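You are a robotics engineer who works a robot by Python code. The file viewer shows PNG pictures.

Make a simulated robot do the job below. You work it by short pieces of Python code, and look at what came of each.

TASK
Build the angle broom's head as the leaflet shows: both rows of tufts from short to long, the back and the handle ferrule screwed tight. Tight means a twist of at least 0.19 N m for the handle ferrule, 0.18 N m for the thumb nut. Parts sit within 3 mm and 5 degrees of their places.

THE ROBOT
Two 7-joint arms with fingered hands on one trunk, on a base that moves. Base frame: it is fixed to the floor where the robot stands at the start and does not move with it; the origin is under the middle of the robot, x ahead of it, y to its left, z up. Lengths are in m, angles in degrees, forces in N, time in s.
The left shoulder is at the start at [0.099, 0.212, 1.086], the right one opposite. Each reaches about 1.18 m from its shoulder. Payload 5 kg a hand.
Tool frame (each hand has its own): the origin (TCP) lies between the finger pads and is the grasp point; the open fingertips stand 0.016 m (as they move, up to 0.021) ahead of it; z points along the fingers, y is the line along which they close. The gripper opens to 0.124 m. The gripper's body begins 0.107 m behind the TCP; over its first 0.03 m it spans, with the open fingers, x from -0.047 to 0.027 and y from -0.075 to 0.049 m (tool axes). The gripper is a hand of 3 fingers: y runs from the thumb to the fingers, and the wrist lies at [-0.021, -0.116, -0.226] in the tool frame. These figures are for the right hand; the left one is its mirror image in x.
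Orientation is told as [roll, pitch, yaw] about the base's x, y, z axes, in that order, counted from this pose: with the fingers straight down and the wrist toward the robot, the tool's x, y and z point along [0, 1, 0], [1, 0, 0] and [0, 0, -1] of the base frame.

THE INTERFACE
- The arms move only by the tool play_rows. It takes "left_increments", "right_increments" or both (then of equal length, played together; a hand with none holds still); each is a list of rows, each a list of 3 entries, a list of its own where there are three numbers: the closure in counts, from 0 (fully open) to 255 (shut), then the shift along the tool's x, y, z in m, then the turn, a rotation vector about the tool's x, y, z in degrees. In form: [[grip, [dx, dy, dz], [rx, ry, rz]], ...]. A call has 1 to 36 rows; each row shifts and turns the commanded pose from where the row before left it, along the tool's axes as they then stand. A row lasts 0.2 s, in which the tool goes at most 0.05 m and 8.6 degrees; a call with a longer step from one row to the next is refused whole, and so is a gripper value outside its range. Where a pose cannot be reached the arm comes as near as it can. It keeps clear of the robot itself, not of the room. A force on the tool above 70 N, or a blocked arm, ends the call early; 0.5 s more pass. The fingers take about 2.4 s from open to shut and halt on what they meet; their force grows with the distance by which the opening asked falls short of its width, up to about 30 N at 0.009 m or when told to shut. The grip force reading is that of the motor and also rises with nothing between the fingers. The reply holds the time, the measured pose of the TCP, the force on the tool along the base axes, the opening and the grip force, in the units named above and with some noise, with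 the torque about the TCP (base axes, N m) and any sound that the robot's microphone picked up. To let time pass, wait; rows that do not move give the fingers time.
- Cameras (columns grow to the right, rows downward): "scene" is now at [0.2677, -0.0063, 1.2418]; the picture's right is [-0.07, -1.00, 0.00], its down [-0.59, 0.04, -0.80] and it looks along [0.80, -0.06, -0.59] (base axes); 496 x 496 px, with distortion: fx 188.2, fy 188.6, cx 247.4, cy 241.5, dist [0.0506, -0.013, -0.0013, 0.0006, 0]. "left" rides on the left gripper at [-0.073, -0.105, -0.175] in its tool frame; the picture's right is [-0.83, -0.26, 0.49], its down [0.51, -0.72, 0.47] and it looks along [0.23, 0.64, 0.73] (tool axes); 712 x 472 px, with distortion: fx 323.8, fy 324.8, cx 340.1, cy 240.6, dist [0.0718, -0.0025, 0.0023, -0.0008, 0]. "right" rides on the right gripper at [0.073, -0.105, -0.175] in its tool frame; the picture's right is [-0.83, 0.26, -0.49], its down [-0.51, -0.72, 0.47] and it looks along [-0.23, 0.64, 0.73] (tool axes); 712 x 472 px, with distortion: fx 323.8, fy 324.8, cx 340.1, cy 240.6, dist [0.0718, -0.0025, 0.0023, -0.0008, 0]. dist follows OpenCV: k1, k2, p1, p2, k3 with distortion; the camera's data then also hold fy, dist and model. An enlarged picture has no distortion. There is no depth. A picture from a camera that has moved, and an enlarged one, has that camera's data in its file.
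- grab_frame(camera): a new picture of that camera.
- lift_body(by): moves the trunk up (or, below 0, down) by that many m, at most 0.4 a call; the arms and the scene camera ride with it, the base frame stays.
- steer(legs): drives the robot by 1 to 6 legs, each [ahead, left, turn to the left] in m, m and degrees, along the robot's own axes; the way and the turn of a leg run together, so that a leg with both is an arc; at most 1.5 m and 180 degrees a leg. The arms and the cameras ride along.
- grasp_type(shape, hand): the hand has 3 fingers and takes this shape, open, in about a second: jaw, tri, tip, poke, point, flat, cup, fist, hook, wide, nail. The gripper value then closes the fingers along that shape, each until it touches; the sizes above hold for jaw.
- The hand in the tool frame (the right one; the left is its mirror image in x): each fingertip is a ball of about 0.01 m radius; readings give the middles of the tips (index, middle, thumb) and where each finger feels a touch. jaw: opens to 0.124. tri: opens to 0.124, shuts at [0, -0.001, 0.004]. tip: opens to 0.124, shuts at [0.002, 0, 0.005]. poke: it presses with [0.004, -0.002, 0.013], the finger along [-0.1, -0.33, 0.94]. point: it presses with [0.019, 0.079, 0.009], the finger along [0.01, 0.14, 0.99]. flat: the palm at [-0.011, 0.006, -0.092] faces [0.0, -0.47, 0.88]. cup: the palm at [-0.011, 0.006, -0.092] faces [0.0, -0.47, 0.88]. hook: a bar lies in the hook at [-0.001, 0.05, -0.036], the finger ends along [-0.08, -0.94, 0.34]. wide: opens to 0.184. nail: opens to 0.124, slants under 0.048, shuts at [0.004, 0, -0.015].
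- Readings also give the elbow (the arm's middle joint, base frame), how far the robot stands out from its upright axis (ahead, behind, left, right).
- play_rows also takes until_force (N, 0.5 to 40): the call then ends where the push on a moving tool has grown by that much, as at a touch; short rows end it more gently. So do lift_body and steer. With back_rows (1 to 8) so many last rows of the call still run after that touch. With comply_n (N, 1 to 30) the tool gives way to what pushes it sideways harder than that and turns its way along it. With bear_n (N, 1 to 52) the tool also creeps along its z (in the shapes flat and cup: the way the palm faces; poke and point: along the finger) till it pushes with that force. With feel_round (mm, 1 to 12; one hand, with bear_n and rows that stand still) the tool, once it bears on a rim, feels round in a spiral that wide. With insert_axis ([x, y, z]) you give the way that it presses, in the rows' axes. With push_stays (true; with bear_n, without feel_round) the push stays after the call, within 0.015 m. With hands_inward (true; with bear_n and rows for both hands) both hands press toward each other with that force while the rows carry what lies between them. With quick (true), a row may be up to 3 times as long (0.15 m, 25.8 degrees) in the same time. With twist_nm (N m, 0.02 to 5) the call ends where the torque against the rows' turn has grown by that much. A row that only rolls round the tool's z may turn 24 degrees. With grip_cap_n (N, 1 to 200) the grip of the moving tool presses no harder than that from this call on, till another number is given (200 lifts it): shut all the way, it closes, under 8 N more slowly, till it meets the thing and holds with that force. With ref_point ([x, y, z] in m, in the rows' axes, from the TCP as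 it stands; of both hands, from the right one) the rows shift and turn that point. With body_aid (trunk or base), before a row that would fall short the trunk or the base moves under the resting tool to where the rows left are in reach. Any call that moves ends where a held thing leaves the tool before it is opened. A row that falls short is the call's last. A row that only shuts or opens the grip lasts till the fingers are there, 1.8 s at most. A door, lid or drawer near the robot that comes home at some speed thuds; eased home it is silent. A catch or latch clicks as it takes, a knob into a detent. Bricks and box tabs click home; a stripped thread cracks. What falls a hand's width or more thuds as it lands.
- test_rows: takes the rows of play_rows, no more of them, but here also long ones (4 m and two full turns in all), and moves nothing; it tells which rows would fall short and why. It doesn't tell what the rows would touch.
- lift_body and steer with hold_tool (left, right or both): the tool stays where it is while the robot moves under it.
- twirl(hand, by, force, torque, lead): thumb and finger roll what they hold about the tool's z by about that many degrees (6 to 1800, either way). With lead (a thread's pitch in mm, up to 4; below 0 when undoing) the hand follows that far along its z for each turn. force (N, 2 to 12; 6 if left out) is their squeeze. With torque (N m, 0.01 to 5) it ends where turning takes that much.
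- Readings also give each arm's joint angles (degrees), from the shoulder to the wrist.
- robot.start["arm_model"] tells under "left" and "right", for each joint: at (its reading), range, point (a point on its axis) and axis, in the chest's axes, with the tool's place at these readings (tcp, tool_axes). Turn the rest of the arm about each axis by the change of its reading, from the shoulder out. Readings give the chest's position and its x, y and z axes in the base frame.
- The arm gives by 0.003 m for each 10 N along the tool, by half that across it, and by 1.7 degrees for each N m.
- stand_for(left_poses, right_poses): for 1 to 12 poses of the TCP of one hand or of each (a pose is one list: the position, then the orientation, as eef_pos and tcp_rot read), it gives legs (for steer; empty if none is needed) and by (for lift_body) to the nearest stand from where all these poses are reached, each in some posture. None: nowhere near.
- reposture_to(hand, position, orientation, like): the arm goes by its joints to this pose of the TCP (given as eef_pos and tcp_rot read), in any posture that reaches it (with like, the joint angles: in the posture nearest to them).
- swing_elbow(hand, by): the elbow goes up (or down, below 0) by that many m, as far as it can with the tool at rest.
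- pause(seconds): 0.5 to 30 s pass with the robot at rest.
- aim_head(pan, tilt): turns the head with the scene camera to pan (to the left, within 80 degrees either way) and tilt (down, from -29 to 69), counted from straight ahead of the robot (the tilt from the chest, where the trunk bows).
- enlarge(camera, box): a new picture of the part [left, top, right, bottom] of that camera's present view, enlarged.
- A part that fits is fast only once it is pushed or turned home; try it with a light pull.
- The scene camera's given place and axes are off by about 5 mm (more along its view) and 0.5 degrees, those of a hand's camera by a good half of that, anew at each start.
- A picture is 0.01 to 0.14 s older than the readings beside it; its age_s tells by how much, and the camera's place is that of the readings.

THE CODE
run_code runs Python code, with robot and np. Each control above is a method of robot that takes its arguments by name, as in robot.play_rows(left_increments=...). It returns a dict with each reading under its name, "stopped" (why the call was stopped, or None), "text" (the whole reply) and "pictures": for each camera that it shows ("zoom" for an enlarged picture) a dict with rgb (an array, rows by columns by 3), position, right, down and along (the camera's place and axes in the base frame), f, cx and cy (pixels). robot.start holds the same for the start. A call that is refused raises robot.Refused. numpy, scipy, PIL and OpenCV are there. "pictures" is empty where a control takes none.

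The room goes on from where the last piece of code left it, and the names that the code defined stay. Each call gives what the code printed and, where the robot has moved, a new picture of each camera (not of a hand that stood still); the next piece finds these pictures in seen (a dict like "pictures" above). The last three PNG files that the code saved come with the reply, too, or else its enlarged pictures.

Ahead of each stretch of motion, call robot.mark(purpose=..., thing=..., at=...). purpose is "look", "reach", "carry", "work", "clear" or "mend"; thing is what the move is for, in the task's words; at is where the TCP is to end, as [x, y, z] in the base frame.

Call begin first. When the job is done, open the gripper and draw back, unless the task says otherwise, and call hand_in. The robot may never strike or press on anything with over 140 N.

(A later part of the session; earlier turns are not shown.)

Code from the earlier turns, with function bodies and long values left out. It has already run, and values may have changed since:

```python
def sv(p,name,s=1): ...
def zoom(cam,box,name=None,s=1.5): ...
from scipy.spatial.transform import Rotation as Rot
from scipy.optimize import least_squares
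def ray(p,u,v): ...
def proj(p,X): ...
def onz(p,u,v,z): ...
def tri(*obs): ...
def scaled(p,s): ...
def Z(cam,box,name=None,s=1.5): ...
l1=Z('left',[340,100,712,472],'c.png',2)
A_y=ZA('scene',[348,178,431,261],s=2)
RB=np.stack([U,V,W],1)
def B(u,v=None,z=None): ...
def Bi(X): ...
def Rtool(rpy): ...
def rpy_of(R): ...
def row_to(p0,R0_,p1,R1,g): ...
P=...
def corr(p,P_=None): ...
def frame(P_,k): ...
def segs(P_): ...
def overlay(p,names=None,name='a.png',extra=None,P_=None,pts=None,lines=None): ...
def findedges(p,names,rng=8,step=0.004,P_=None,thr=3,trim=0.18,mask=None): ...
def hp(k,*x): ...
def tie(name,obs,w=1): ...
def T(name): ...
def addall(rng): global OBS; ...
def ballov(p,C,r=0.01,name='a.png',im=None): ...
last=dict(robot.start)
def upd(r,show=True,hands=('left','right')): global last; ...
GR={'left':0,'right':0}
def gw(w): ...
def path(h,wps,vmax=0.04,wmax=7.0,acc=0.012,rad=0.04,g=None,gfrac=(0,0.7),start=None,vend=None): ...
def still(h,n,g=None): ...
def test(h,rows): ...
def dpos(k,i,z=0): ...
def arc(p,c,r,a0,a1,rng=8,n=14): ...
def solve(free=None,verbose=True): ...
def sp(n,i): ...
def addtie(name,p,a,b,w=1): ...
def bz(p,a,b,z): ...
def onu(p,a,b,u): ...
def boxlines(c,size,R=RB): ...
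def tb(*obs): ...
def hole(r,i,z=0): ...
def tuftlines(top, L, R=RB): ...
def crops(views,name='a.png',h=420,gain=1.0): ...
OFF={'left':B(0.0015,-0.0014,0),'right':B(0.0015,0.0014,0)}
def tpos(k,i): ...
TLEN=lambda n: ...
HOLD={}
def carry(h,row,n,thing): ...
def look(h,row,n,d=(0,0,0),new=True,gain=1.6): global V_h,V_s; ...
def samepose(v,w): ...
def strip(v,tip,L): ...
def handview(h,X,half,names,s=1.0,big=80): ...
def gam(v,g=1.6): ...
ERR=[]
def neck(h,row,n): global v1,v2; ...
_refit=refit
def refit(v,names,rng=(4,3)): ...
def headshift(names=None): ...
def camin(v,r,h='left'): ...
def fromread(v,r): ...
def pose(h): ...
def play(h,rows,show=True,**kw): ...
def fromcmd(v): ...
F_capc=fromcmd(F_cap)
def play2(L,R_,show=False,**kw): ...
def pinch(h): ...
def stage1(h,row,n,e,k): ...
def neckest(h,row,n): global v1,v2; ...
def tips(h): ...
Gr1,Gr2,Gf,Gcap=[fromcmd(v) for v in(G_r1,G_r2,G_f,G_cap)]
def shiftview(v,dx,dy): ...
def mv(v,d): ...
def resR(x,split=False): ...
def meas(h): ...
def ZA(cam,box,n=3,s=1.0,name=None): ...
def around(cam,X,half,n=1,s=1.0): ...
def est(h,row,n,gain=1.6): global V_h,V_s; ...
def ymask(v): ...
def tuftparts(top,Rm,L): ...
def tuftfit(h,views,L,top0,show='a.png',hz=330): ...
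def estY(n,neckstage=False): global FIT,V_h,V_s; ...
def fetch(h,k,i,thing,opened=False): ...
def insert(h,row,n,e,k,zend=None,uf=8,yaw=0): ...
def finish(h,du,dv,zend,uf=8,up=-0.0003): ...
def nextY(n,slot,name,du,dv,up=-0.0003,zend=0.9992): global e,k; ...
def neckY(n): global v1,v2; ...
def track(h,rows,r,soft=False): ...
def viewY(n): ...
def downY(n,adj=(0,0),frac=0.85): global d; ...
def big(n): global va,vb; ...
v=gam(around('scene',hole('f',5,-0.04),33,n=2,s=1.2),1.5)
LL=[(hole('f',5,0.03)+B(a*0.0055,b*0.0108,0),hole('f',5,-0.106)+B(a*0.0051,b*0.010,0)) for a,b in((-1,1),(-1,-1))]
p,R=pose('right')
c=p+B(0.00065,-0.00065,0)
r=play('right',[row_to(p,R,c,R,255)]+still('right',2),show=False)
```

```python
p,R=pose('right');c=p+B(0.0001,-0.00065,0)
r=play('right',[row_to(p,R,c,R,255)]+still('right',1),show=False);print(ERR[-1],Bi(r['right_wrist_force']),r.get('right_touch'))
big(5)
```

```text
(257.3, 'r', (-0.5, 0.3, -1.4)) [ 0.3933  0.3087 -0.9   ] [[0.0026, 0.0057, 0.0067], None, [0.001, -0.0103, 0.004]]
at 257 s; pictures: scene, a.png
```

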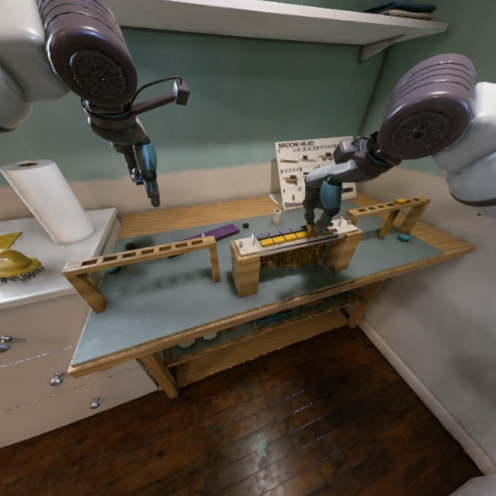

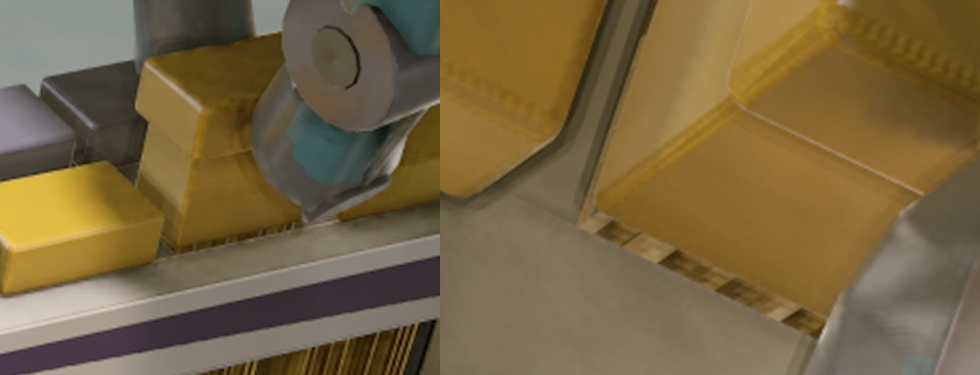

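```python
p,R=pose('right');c=p+B(0,-0.0002,0);c[2]=0.9985
r=play('right',path('right',[(c,R)],vmax=0.002,acc=0.001)+still('right',2),show=False,until_force=5);print(ERR[-1],r['stopped'],Bi(r['right_mean force']),r.get('right_touch'))
big(5)
```

```text
Traceback (most recent call last):
  File "code88", line 2, in <module>
    r=play('right',path('right',[(c,R)],vmax=0.002,acc=0.001)+still('right',2),show=False,until_force=5);print(ERR[-1],r['stopped'],Bi(r['right_mean force']),r.get('right_touch'))
                                                                                                                                       ~^^^^^^^^^^^^^^^^^^^^
KeyError: 'right_mean force'
at 259 s; pictures: scene
```

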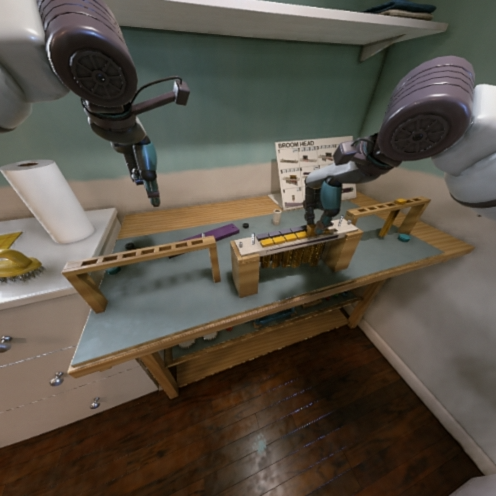

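```python
print(ERR[-1],r['stopped'],Bi(r['right_wrist_force']),r.get('right_touch'),Bi(pose('right')[0]))
big(5)
```

```text
(259.0, 'r', (-0.8, -0.7, 0.0)) stopped in row 6 (right hand): the force on the tool changed by as much as was asked; the commanded pose now lies on the row's line, as far along as the tool got [-1.3782  0.2658 -0.8   ] [[0.0034, 0.0069, 0.0046], None, [0.001, -0.0103, 0.0044]] [ 0.5844 -0.3572  1.0011]
at 259 s; pictures: a.png
```

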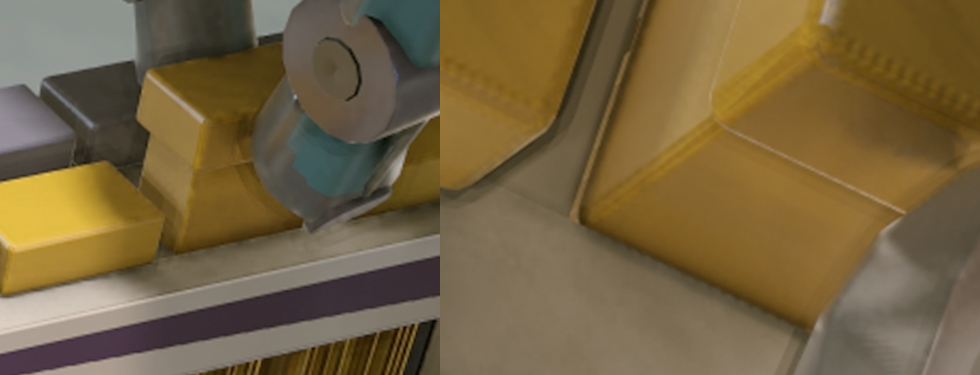

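```python
p,R=pose('right');c=p.copy();c[2]=0.9980
r=play('right',path('right',[(c,R)],vmax=0.002,acc=0.001)+still('right',1),show=False,until_force=8);print(ERR[-1],r['stopped'],Bi(r['right_wrist_force']))
if not r['stopped'] and r['right_wrist_force'][2]<4:
    robot.mark(purpose='clear',thing='fifth yellow tuft',at=list(c+[0,0,0.05]))
    play('right',still('right',1,gw(0.028)),show=False)
crops([gam(around('right',hole('f',5,0.005),40),1.3),gam(around('scene',hole('f',5,0.005),20),1.3)],h=300)
```

```text
(260.1, 'r', (0.2, -0.2, 0.9)) None [-1.0695 -0.1276  3.1   ]
at 263 s; pictures: scene, right, a.png
```

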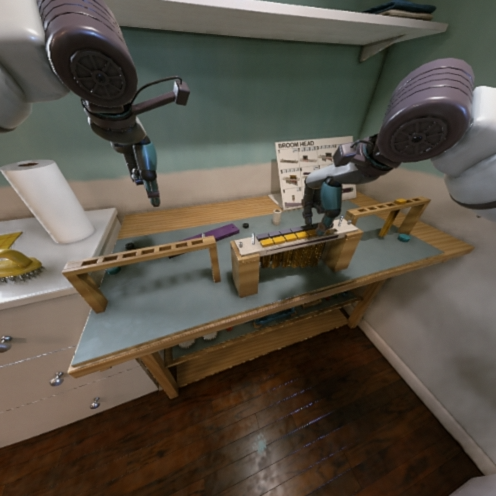

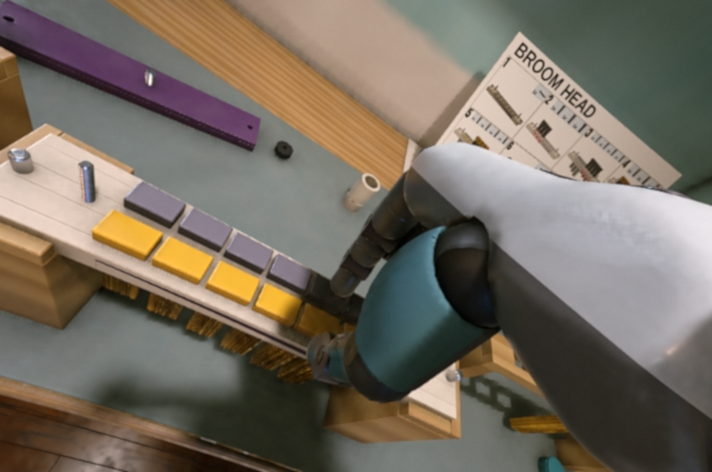

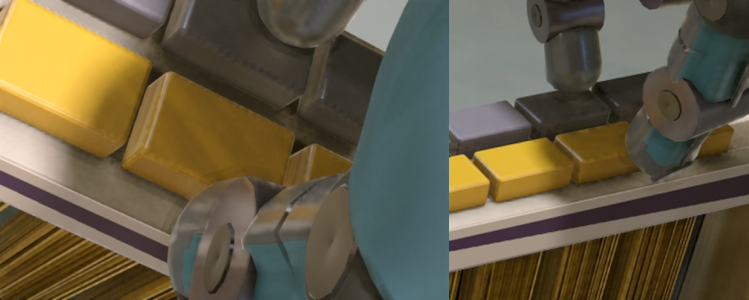

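```python
fetch('right','y',5,'longest yellow tuft',True);carry('right','f',7,'longest yellow tuft')
def estY7(n=7):
    global V_h,V_s,FIT
    h='right';p,R=pose(h);L=TLEN(n);top0=p+OFF[h]-[0,0,HOLD[h]]
    V_h=around(h,top0-[0,0,L*0.45],52,s=1.0);V_s=around('scene',top0-[0,0,L*0.5],41,s=1.5)
    Wd=viewY(n);Wd=_refit(samepose(around(h,hole('f',n),40,n=2),Wd),[f'hf7{x}' for x in 'FL']+['HF','HR'],(6,3))
    print('refit',Wd.get('nE'),'shift mm',(1e3*Bi(onz(corr(V_h),*proj(corr(samepose(V_h,Wd)),hole('f',n))[0],P['hz'])-hole('f',n))).round(1))
    V_h=samepose(V_h,Wd)
    top,ax,x=FIT=tuftfit(h,[V_h,V_s],L,top0)
    k=ax[:2]/ax[2];hc=Bi(hole('f',n));e=top-ax*L-hc
    print('tip - hole',(e*1e3).round(1),'slope',k.round(3),'yaw',round(np.degrees(x[5]*1e-2),1))
    sv(overlay(gam(Wd,1.5),[f'hf7{x}' for x in 'BRFL']+['HF','HR'],None)[100:400,150:600],'b.png')
    return e,k
e,k=estY7()
```

```text
at grip [ 0.6426 -0.7164  0.9886] aim [ 0.643  -0.7154  0.987 ] None F [-0.  -0.1 -0.3]
grip w 0.0142 F [-0.2  1.   1.1] tips [[0.0024, 0.015, 0.0055], [-0.0003, -0.0174, 0.0032]] touch [[0.0033, 0.0088, 0.0064], None, [0.0006, -0.0087, 0.0057]]
hover [ 0.5818 -0.4168  1.1176] err mm [-0.3  0.2 -0.2] [-0.3, 0.1, 12.6] None w 0.0137 touch [[0.0021, 0.0083, 0.0064], None, [0.0011, -0.008, 0.0064]] q [126.1, 61.2, -55.5, 118.4, 80.8, -93.7, 41.2] elb [ 0.18 -0.69  1.11]
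few edges 11
refit None shift mm [0.5 2.8 0. ]
fit x [ 1.19 -0.49 -2.99 -0.36 -4.12  0.7   0.6 ] kept 404 424 rms 0.35
tip - hole [ 6.5 -0.7  1.9] slope [-0.041  0.003] yaw 0.4
at 272 s; pictures: scene, right, a.png, b.png
```

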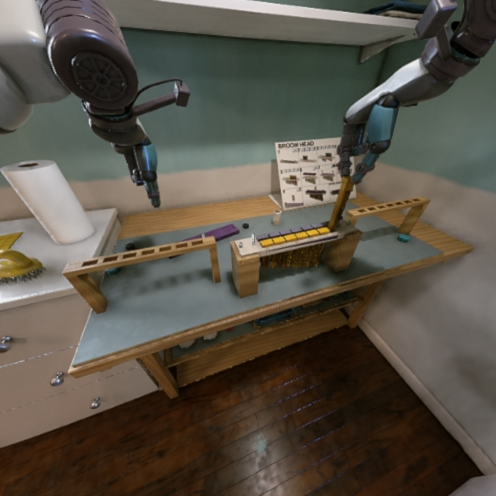

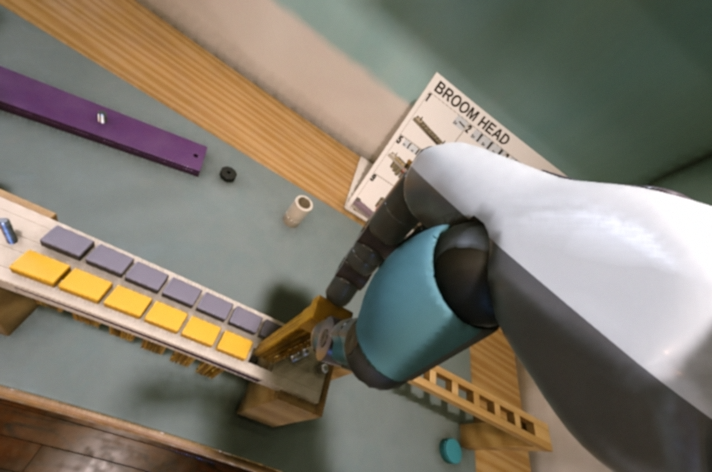

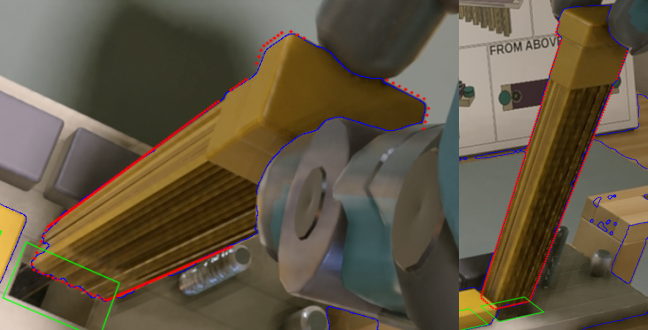

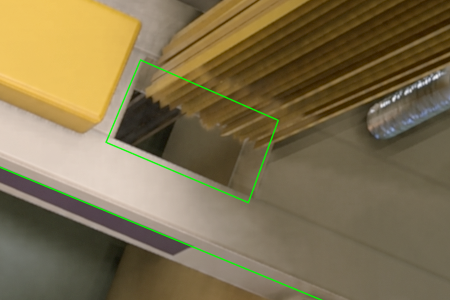

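```python
h='right';p,R=pose(h);L=TLEN(7);top0=p+OFF[h]-[0,0,HOLD[h]]
V_h2=mv(V_h,B(0.0002,0.0009,0))
top,ax,x=FIT=tuftfit(h,[V_h2,V_s],L,top0);e=top-ax*L-Bi(hole('f',7));print((e*1e3).round(1),ax)
```

```text
fit x [-0.49  1.4  -0.89 -0.92 -4.94  1.34  1.8 ] kept 416 431 rms 0.39
[5.9 0.4 4.1] [-0.0494  0.0088  0.9987]
at 272 s; pictures: a.png
```

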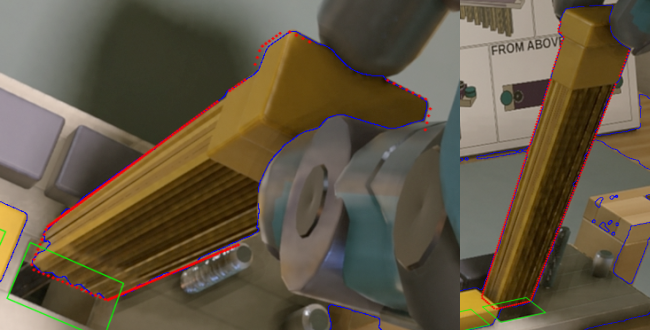

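```python
FIT=(top+np.array([0,0,-0.001]),ax,x)
downY(7,(0.0001,-0.0003));big(7)
```

```text
down [ 0.5825 -0.418   1.0096] [ 0.3  2.4 12. ]  F [-0.4 -0.5 -0.2] touch [[0.0017, 0.0077, 0.0062], None, [0.0006, -0.0093, 0.0066]]
hole shifts [-1.5, 3.3, 0.1] neck z 2.0 dz -0.1 neck - hole [-0.6  0.1] scores [0.31, 0.38, 0.38]
at 278 s; pictures: scene, right, a.png
```

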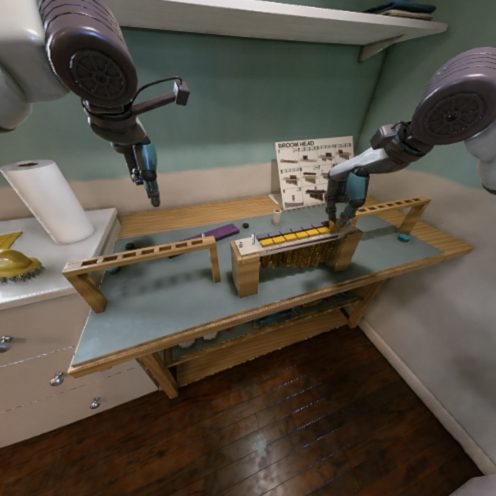

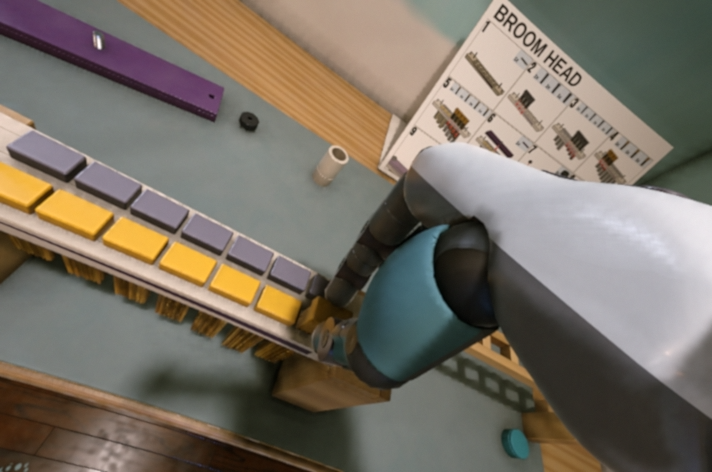

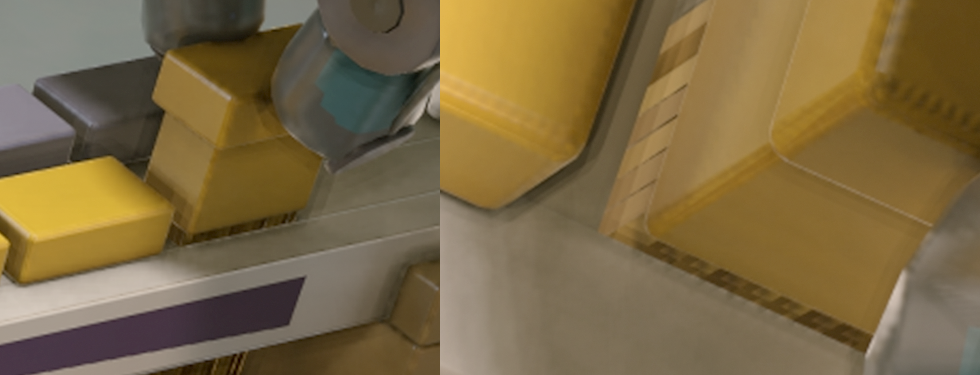

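```python
ok=finish('right',0.0009,0,1.0003,5,up=-0.0005);print(ERR[-1]);big(7)
```

```text
finish [ 0.5834 -0.418   1.0067] stopped in row 6 (ri F [0.2 0.1 0. ] touch [[0.0012, 0.0079, 0.0073], None, [0.0013, -0.0086, 0.0061]]
(279.9, 'r', (-0.9, 0.8, -0.0))
at 280 s; pictures: scene, a.png
```

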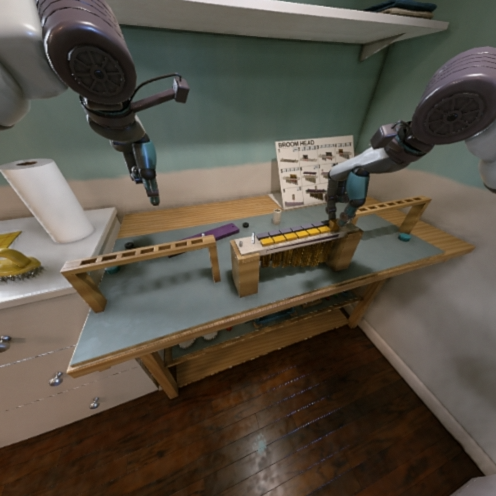

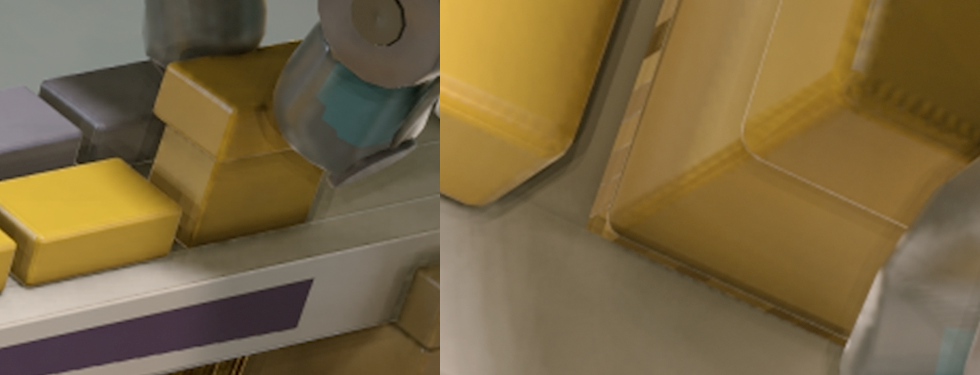

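```python
ok=finish('right',0.00025,0.0001,1.0003,6,up=0);print(ERR[-1]);big(7)
```

```text
finish [ 0.5836 -0.4179  1.0003]  F [-0.1 -0.3  2.2] touch [[0.004, 0.0082, 0.0091], None, [0.0016, -0.0085, 0.008]]
(281.6, 'r', (-2.9, -0.6, -0.2))
at 282 s; pictures: scene, right, a.png
```

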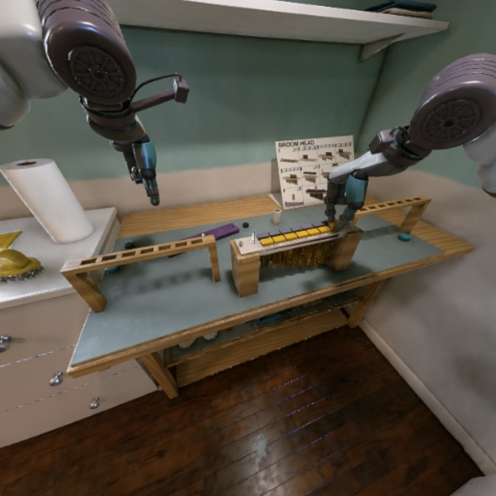

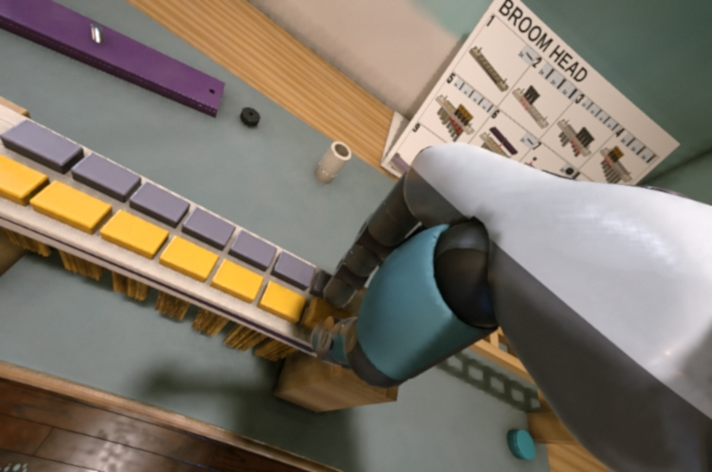

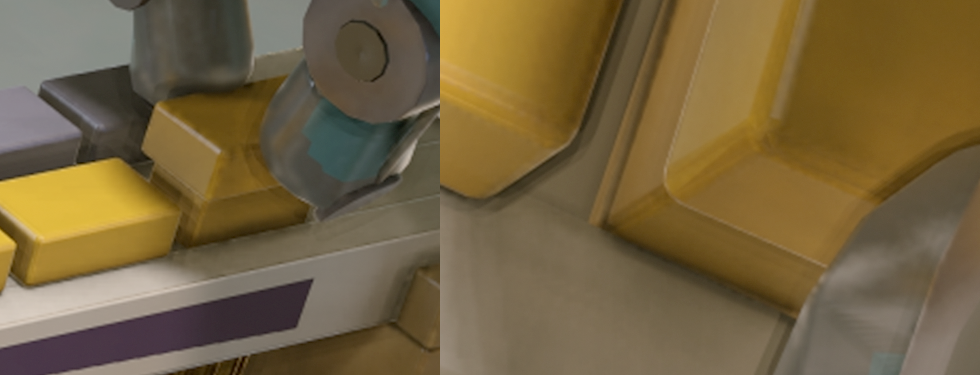

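```python
AM=robot.start['arm_model']
def fk(h,q,chest=None):
    m=AM[h];cp,ca=chest or (np.array(last['chest position']),np.array(last['chest axes']))
    Rr=np.eye(3);t=np.zeros(3);pts=[]
    for i in range(7):
        p=np.array(m['point'][i]);a=np.array(m['axis'][i]);a=a/np.linalg.norm(a)
        pts.append(Rr@p+t);Ri=Rot.from_rotvec(a*np.radians(q[i]-m['at'][i])).as_matrix()
        t=Rr@(p-Ri@p)+t;Rr=Rr@Ri
    tcp=Rr@np.array(m['tcp'])+t;Rt=Rr@np.array(m['tool_axes']).T
    return cp+np.array(pts)@ca,cp+tcp@ca,ca.T@Rt
for h in('left','right'):
    J,tcp,Rt=fk(h,last[h+'_joint angles']);print(h,Bi(tcp),Bi(meas(h)[0]),rpy_of(Rt).round(1),'\n',Bi(J).round(3),Bi(last[h+'_elbow']))
v=scaled(dict(robot.grab_frame(camera='scene')['pictures']['scene'],cam='scene'),2)
im=v['rgb'].copy()
for h in('left','right'):
    J,tcp,Rt=fk(h,last[h+'_joint angles'])
    C=[J[3]+(J[5]-J[3])*t for t in(0.55,0.75,1.0)]+[J[6]]
    for c,r_ in zip(C,(0.075,0.075,0.05,0.05)):
        if (c-v['position'])@v['along']>0.08: im=ballov(v,[c],r_,None,im)
sv(im[:560],'a.png')
```

```text
left [ 0.7399 -0.0005  1.0602] [0.7406 0.0006 1.0593] [-0.1  0.2 28. ] 
 [[ 0.128  0.098  1.087]
 [ 0.15   0.179  1.087]
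 [ 0.259  0.262  1.13 ]
 [ 0.533  0.426  1.238]
 [ 0.584  0.291  1.263]
 [ 0.623 -0.006  1.286]
 [ 0.655  0.002  1.242]] [0.5338 0.4224 1.2383]
right [ 0.5804 -0.4197  1.    ] [ 0.5807 -0.4185  1.0001] [ 0.2  2.3 12. ] 
 [[ 0.062 -0.149  1.087]
 [ 0.04  -0.23   1.087]
 [ 0.063 -0.371  1.079]
 [ 0.15  -0.696  1.072]
 [ 0.269 -0.632  1.127]
 [ 0.472 -0.436  1.23 ]
 [ 0.504 -0.438  1.185]] [ 0.1501 -0.6948  1.0725]
at 282 s; pictures: a.png
```

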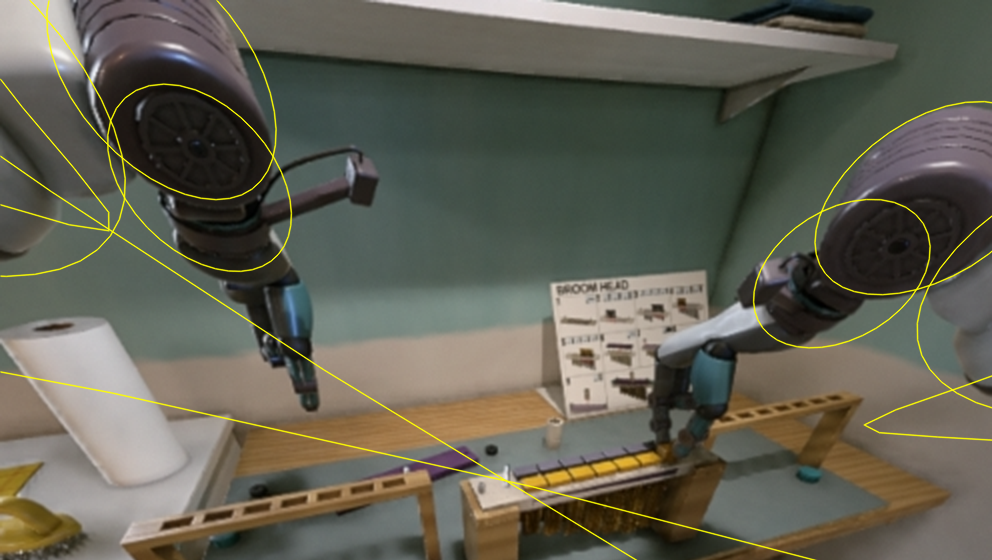

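```python
h='right';p,R=pose(h)
robot.mark(purpose='clear',thing='longest yellow tuft',at=list(B(0.56,-0.63,1.06)))
play(h,still(h,1,gw(0.028)),show=False)
pc=(T('holeR')+T('holeL'))/2;dv_=T('holeL')-T('holeR');pyaw=np.degrees(np.arctan2(dv_[1],dv_[0]))-90;print(Bi(pc),pyaw,np.linalg.norm(dv_))
RP=Rtool([0,0,pyaw]);g=pc.copy();g[2]=0.895
robot.mark(purpose='reach',thing='back',at=[pc[0],pc[1],0.851])
upd(robot.grasp_type(shape='jaw',hand='left'),False);print(last['left_fingertips'],last['left_grip_width']);GR['left']=gw(last['left_grip_width'])
Lr=path('left',[(g+[0,0,0.08],RP),(g,RP)],vmax=0.03,acc=0.008,g=gw(0.085))
Rr=path('right',[([p[0],p[1],1.06],R),(B(0.56,-0.63,1.06),Rtool([0,0,15]))],vmax=0.035,acc=0.008,rad=0.03)
r=play2(Lr,Rr,True);print(ERR[-2:])
H_s=gam(ZA('scene',[235,200,355,290],n=2,s=1.8),1.3);sv(H_s['rgb'][130:760],'a.png')
```

```text
[ 0.8374 -0.1057  0.8503] 30.0423216801658 0.24346104159761955
[[-0.0081, 0.0698, 0.0042], [0.0162, 0.063, 0.0045], [-0.0001, -0.0708, 0.0027]] 0.1179
t 287.2 stopped: None
  >> left joints allow a turn about the tool's z of: [240.0, -100.0]
  >> right joints allow a turn about the tool's z of: [110.0, -140.0]
  left uvz [ 0.8375 -0.1061  0.8956] rot [0.1, 0.1, 30.3] F [ 0.8  0.1 -0.6] M [-0.01   0.003  0.02 ] w 0.0863 gf 0.0
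    tips [[-0.0086, 0.0531, 0.0044], [0.0153, 0.052, 0.0048], [0.0008, -0.0532, 0.0041]] elb [0.605 0.307 1.174] q [139.2, 34.5, -103.3, 100.7, 62.9, -86.7, 98.1] {"left joints allow a turn about the tool's z of": [240.0, -100.0]}
  right uvz [ 0.5573 -0.6319  1.0598] rot [-0.3, -0.1, 14.9] F [-0.1 -0.6 -0.1] M [ 0.004 -0.022  0.   ] w 0.027 gf 0.1
    tips [[0.0023, 0.0228, 0.0044], [-0.0135, -0.0033, -0.0571], [-0.0005, -0.0257, 0.0033]] elb [ 0.048 -0.711  1.086] q [116.4, 77.6, -53.8, 105.6, 86.9, -80.2, 12.3] {"right joints allow a turn about the tool's z of": [110.0, -140.0]}
[(287.2, 'l', (0.3, 0.4, 0.3)), (287.2, 'r', (-1.7, 0.7, 0.6))]
at 287 s; pictures: scene, right, left, a.png
```

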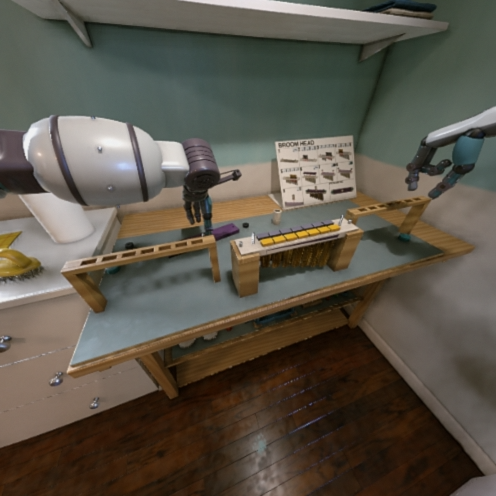

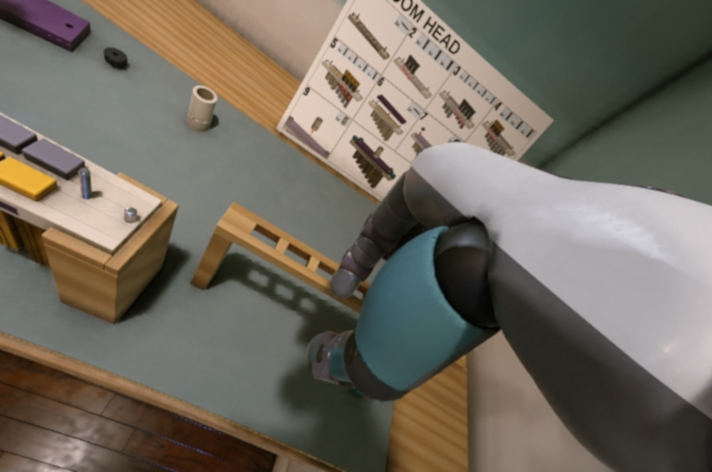

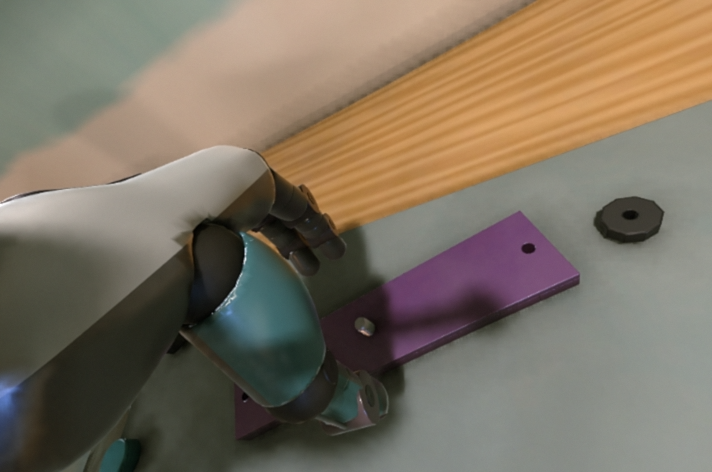

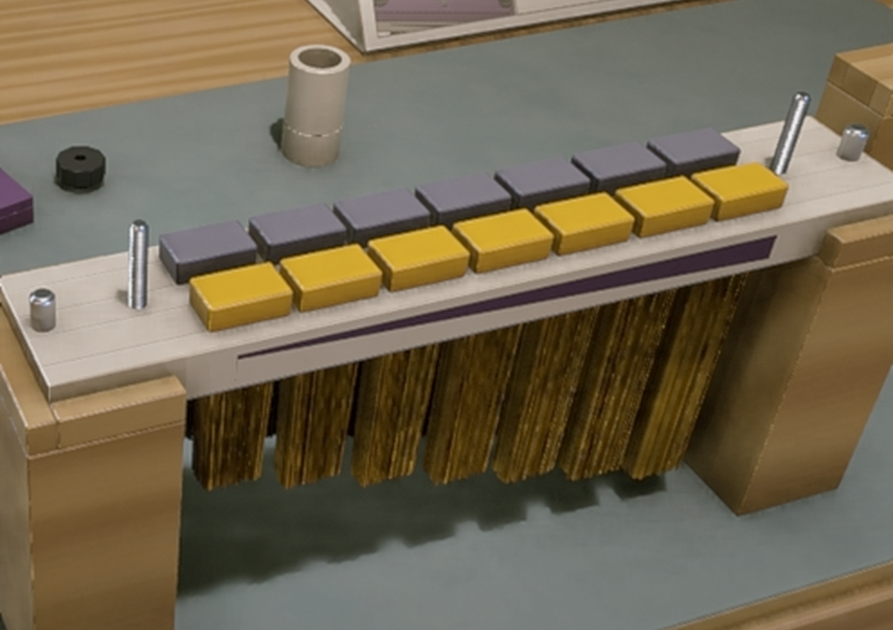

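```python
PL,PW,PH=0.1335,0.028,0.0155
def platelines(c,Rm,holes=True):
    L=boxlines(c-Rm[:,2]*PH/2,(2*PW,2*PL,PH),Rm)
    for sg in(-1,1): L+=circ(c+Rm[:,1]*sg*0.1218,0.0037,Rm)
    return L
def circ(c,r_,Rm=np.eye(3),n=14):
    t=np.linspace(0,2*np.pi,n+1);X=c+r_*(np.cos(t)[:,None]*Rm[:,0]+np.sin(t)[:,None]*Rm[:,1]);return [(X[i],X[i+1]) for i in range(n)]
Rp=Rot.from_euler('z',pyaw,degrees=True).as_matrix()
I1=ZA('left',[470,175,680,315],n=2,s=1.3);I2=ZA('left',[215,290,425,460],n=1,s=0.8)
nz=T('nutR')
LL=platelines(pc,Rp)+circ(nz,0.0135)+circ(nz-[0,0,0.0139],0.0135)
sv(overlay(gam(I1,1.3),[],None,lines=LL),'a.png');sv(overlay(gam(I2,1.3),[],None,lines=LL),'b.png')
print('capR',tb((Gcap,313,279),(A_y,687,692)),'capL',tb((F_capc,352,368),(l1,678,920)))
```

```text
capR (array([ 0.6125, -0.7835,  0.8472]), [1.3, 1.3]) capL (array([0.7743, 0.1669, 0.8441]), [0.6, 0.6])
at 287 s; pictures: a.png, b.png
```

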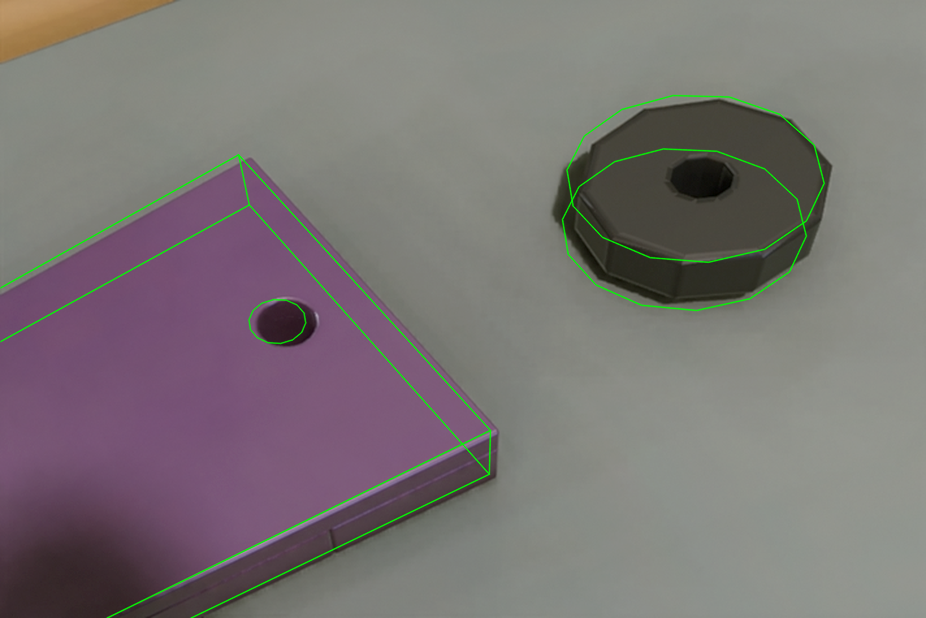

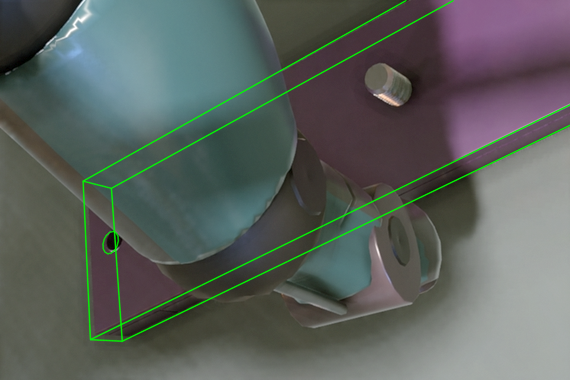

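```python
h='left';g=pc+B(0,-0.0005,0);g[2]=0.8512
r=play(h,path(h,[(g,RP)],vmax=0.012,acc=0.004,g=gw(0.074),gfrac=(0.2,1)),show=False);print(ERR[-1],Bi(r['left_wrist_force']))
r=play(h,still(h,2,255),grip_cap_n=18)
crops([gam(around('left',pc+B(0,-0.02,0),80),1.3)],h=360)
```

```text
(288.9, 'l', (0.2, 0.4, 0.7)) [ 0.4571 -0.226   0.7   ]
t 290.6 stopped: None
  >> left joints allow a turn about the tool's z of: [240.0, -110.0]
  left uvz [ 0.8372 -0.1066  0.8518] rot [0.1, 0.1, 30.3] F [ 0.9  1.3 -0.1] M [ 0.014 -0.024  0.01 ] w 0.0503 gf 18.1
    tips [[-0.0092, 0.0326, 0.0052], [0.0153, 0.0338, 0.0051], [0.0, -0.0364, 0.0035]] elb [0.608 0.305 1.153] q [135.6, 34.2, -104.5, 100.5, 59.5, -84.8, 100.1] {'left_mean force': [-0.06, 0.05, 0.1], 'left_touch': [[-0.0085, 0.0259, 0.0052], [0.015, 0.0274, 0.0048], [-0.0003, -0.0281, 0.0034]], "left joints allow a turn about the tool's z of": [240.0, -110.0]}
at 291 s; pictures: scene, left, a.png
```

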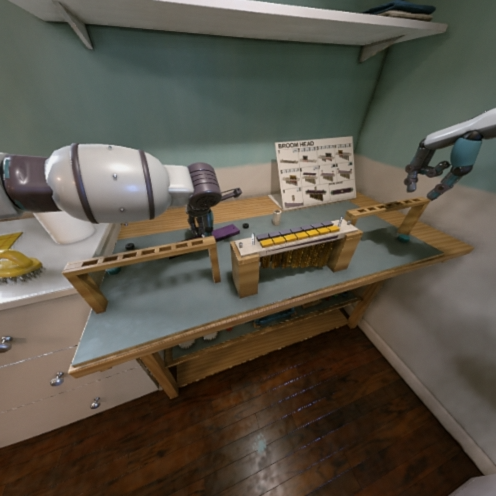

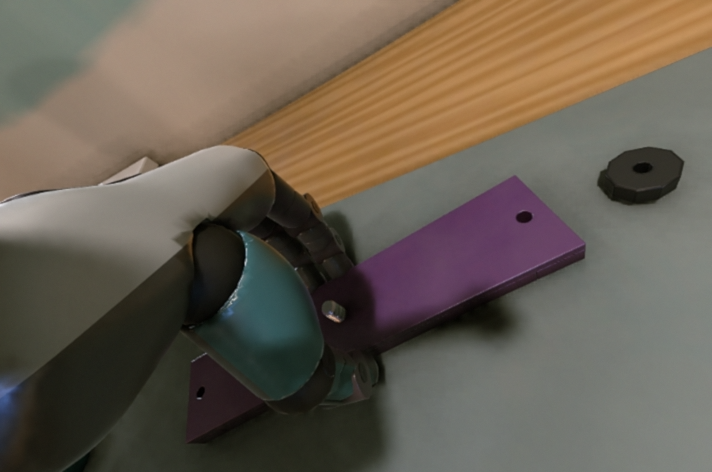

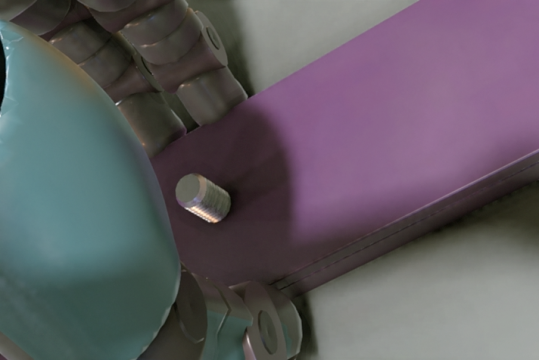

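```python
vl=fromcmd(dict(robot.grab_frame(camera='left')['pictures']['left'],cam='left'))
a=onz(corr(vl),524,217,0.850);b=onz(corr(vl),201,392,0.850);c=(a+b)/2;y_=np.degrees(np.arctan2(*(b-a)[1::-1]))-90
print(Bi(c),y_,np.linalg.norm(b-a))
h='left';p,R=pose(h)
Q=Rot.from_euler('z',15-y_,degrees=True).as_matrix();HC=frame(P,'h')(0,0,0)
tg=HC+[0,0,0.0305+PH+0.005]+Q@(p-c);R2=Q@R
robot.mark(purpose='carry',thing='back',at=list(HC+[0,0,PH]+Q@(p-c)))
rows=path(h,[([p[0],p[1],1.055],R),([tg[0],tg[1],1.055],R2),(tg,R2)],vmax=0.035,acc=0.007,rad=[0.05,0.02])
print(len(rows),test(h,rows)[:30],Bi(tg))
r=play(h,rows+still(h,2));print(ERR[-1])
PREL=(R.T@(c-p),R.T@Rot.from_euler('z',y_,degrees=True).as_matrix())
p,R=pose(h);LL=platelines(p+R@PREL[0],R@PREL[1])
J1=around('scene',HC+B(0,0.115,0.035),24,n=2,s=1);J2=around('scene',HC+B(0,-0.115,0.035),22,n=2,s=1);J3=around('left',HC+B(0,-0.115,0.035),70,n=2);J4=around('right',HC+B(0,-0.115,0.035),50,n=2)
sv(np.hstack([overlay(gam(v,1.3),['HF','HL','HR','HB'],None,lines=LL) for v in(J1,J2)]),'a.png');sv(np.hstack([overlay(gam(v,1.3),['HF','HL','HR','HB'],None,lines=LL)[:,50:660] for v in(J3,J4)]),'b.png')
```

```text
[ 0.8348 -0.1075  0.85  ] 29.358503293104107 0.24318951241371561
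21 every row is in reach
left fin [ 0.5967 -0.3243  1.025 ]
t 295.6 stopped: None
  >> left joints allow a turn about the tool's z of: [250.0, -100.0]
  left uvz [ 0.5989 -0.3264  1.0254] rot [-0.3, 0.3, 16.0] F [-0.6 -0.2 -1.7] M [-0.012 -0.007  0.   ] w 0.05 gf 17.9
    tips [[-0.0092, 0.0326, 0.0052], [0.0153, 0.0338, 0.0051], [-0.0006, -0.0372, 0.004]] elb [0.591 0.126 1.269] q [148.4, 11.6, -92.4, 106.4, 76.9, -98.0, 108.3] {'left_mean force': [0.14, 0.24, -1.57], 'left_touch': [[-0.0091, 0.0264, 0.0046], [0.015, 0.0265, 0.0051], [-0.0008, -0.0308, 0.0031]], "left joints allow a turn about the tool's z of": [250.0, -100.0]}
(295.6, 'l', (2.5, -1.3, 0.1))
at 296 s; pictures: scene, left, a.png, b.png
```

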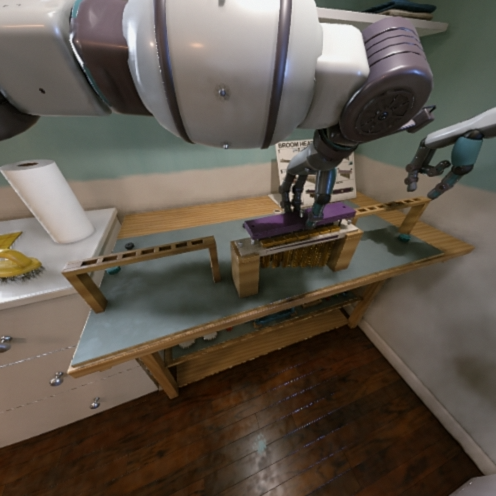

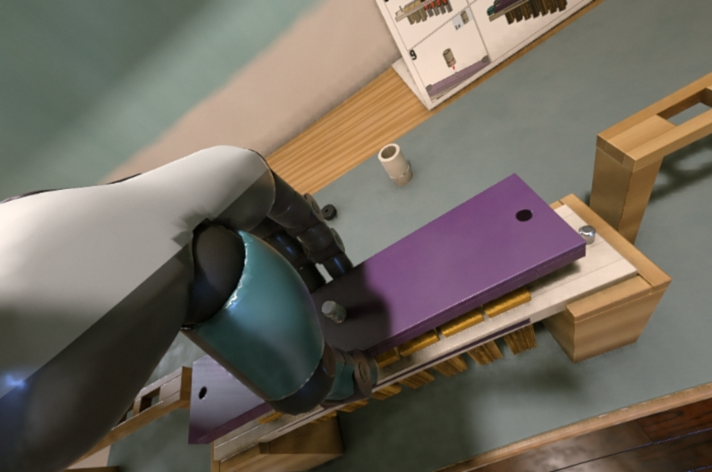

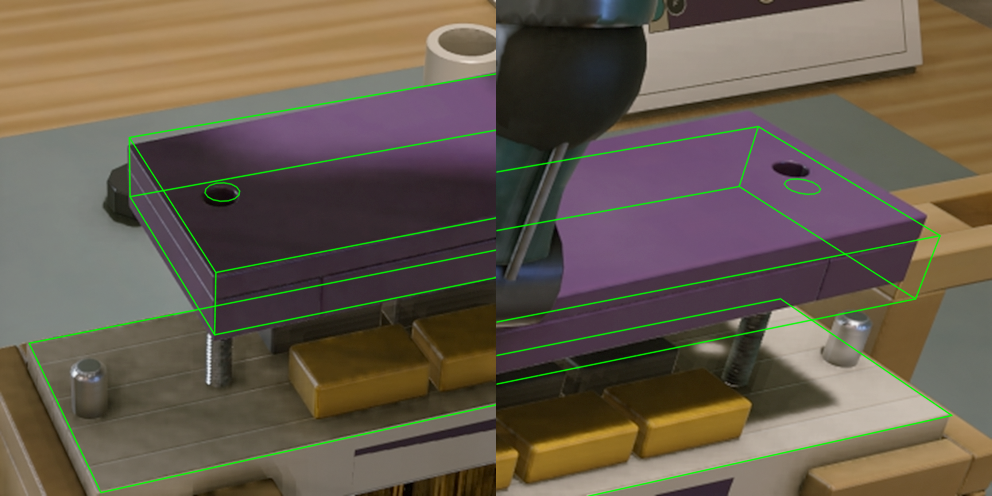

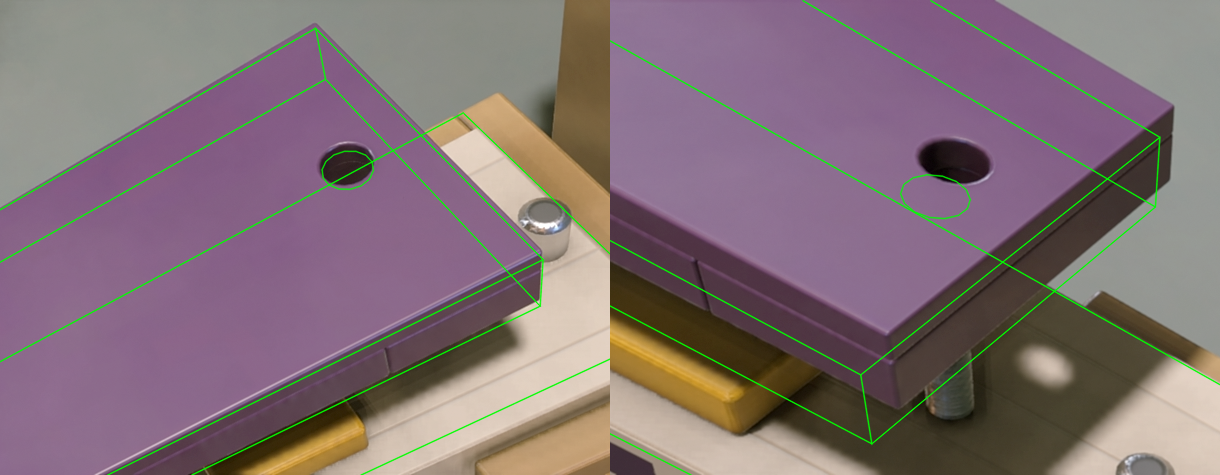

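```python
_segs=segs
PLT={}
def plate_segs(c,Rm):
    F=lambda *x:c+Rm@np.array(x);S={}
    t=[F(PW,PL,0),F(PW,-PL,0),F(-PW,-PL,0),F(-PW,PL,0)]
    for j,n in enumerate('BRFL'): S['p'+n]=(t[j],t[(j+1)%4]);S['p'+n+'b']=(t[j]-Rm[:,2]*PH,t[(j+1)%4]-Rm[:,2]*PH)
    for n,sg in(('L',1),('R',-1)):
        for i,s_ in enumerate(circ(F(0,sg*0.1217,0),0.004,Rm,12)): S[f'o{n}{i}']=s_
    return S
def segs(P_):
    S=_segs(P_)
    if PLT: S.update(plate_segs(PLT['c'],PLT['R']))
    return S
def camadj(v,x):
    q=dict(v);q['position']=np.array(v['position'])+x[:3]*1e-3;Rm=Rot.from_rotvec(x[3:]*1e-3).as_matrix()
    for k in('right','down','along'): q[k]=Rm@np.array(v[k])
    return q
def platefit(views,pts,edges,rngs=(8,4,3),X0=None):
    c0,R0_=PLT['c'].copy(),PLT['R'].copy();S0_=_segs(P);cams=['scene','left','right']
    def un(x): return c0+x[:3]*1e-3,Rot.from_rotvec(x[3:6]*1e-3).as_matrix()@R0_,[camadj(v,x[6+6*cams.index(v['cam']):12+6*cams.index(v['cam'])]) for v in views]
    def res(x,E):
        c,Rm,vs=un(x);S=dict(S0_);S.update(plate_segs(c,Rm));qs=[corr(v) for v in vs];R_=[]
        for i,key,xy in pts:
            X=key if not isinstance(key[0],str) else (S[key[0]][key[1]] if key[0]!='hole' else c+Rm[:,1]*key[1]*0.1217)
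            R_.append((proj(qs[i],X)[0]-xy)*((X-qs[i]['position'])@qs[i]['along'])/qs[i]['f']/0.0004)
        for q,Ev in zip(qs,E):
            if len(Ev):
                X=np.array([S[e[0]][0]+(S[e[0]][1]-S[e[0]][0])*e[1] for e in Ev])
                R_.append(((proj(q,X)-np.array([e[2] for e in Ev]))*np.array([e[3] for e in Ev])).sum(1)*((X-q['position'])@q['along'])/q['f']/0.0004)
        return np.concatenate(R_+[x[:3]/20,x[3:6]/100,x[6:9]/0.3,x[9:12]/0.6,x[12:15]/1.5,x[15:18]/3,x[18:21]/1.5,x[21:24]/3])
    x=np.zeros(24) if X0 is None else X0;E=[[] for v in views]
    if pts: x=least_squares(res,x,args=(E,),loss='soft_l1').x
    for g in rngs:
        PLT['c'],PLT['R'],vs=un(x);E=[findedges(v,n,g,step=0.003,thr=2) for v,n in zip(vs,edges)]
        s=least_squares(res,x,args=(E,),loss='cauchy');x=s.x
    PLT['c'],PLT['R'],vs=un(x)
    print('edges',[len(e) for e in E],'med',np.median(np.abs(s.fun)).round(2),'cams',x[6:].round(1).reshape(3,6).tolist())
    for n,sg in(('L',1),('R',-1)):
        hb=PLT['c']+PLT['R']@np.array([0,sg*0.1217,-PH]);print(n,'hole bottom - stud top',(1e3*Bi(hb-frame(P,'h')(0,sg*0.1217,0.0305))).round(1))
    print('plate rpy (bench)',Rot.from_matrix(RB.T@PLT['R']).as_euler('xyz',degrees=True).round(2))
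    return vs
PLT.update(c=p+R@PREL[0],R=R@PREL[1])
FH=frame(P,'h');pinL,pinR=FH(0,0.1524,0.0114),FH(0,-0.1524,0.0114)
pts=[(0,('pB',0),(130,144)),(0,('pL',0),(216,275)),(0,('pLb',0),(216,334)),(0,('hole',1),(221,194)),(0,('HB',0),(28,345)),(0,('HL',0),(100,492)),(0,pinL,(89,366)),
(1,('pR',0),(255,111)),(1,('pF',0),(430,216)),(1,('pFb',0),(409,282)),(1,('hole',-1),(294,169)),(1,('HF',0),(453,415)),
(2,('pR',0),(365,23)),(2,('pF',0),(592,253)),(2,('pFb',0),(591,303)),(2,('hole',-1),(396,163)),(2,('HR',0),(522,129)),(2,pinR,(595,213)),
(3,('pF',0),(329,337)),(3,('pR',0),(614,105)),(3,('pFb',0),(338,411)),(3,('hole',-1),(395,161)),(3,FH(0,-0.1217,0),(390,407)),(3,pinR,(586,466))]
J5=around('left',HC+B(0,0.11,0.03),50,n=2);J6=around('right',HC+B(-0.01,-0.13,0.0),55,n=2)
oL=[f'oL{i}' for i in range(12)];oR=[f'oR{i}' for i in range(12)]
EDG=[['pB','pFb','HF','HL'],['pB','pR','pFb','HF']+oR,['pB','pFb','HF']+oR,['pB','pFb']+oR,['pL','HF'],['HF','HR']]
vs=platefit([J1,J2,J3,J4,J5,J6],pts,EDG)
NM=['HF','HL','HR','HB','pB','pR','pF','pL','pFb']+oL+oR
def showp(vs,idx,h=330): crops([overlay(gam(vs[i],1.3),NM,None) for i in idx],h=h)
showp(vs,[0,4,5])
```

```text
edges [39, 74, 51, 41, 19, 23] med 0.21 cams [[-0.2, -0.1, 0.0, -0.7, 0.0, -0.1], [2.9, 2.3, 0.9, -6.6, -1.7, -0.1], [-0.2, -0.2, -1.2, 0.7, 0.2, -0.4]]
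L hole bottom - stud top [ 0.2 -0.2  3.2]
R hole bottom - stud top [ 3.7 -0.2  7.5]
plate rpy (bench) [-1.    0.04  0.83]
at 296 s; pictures: a.png
```

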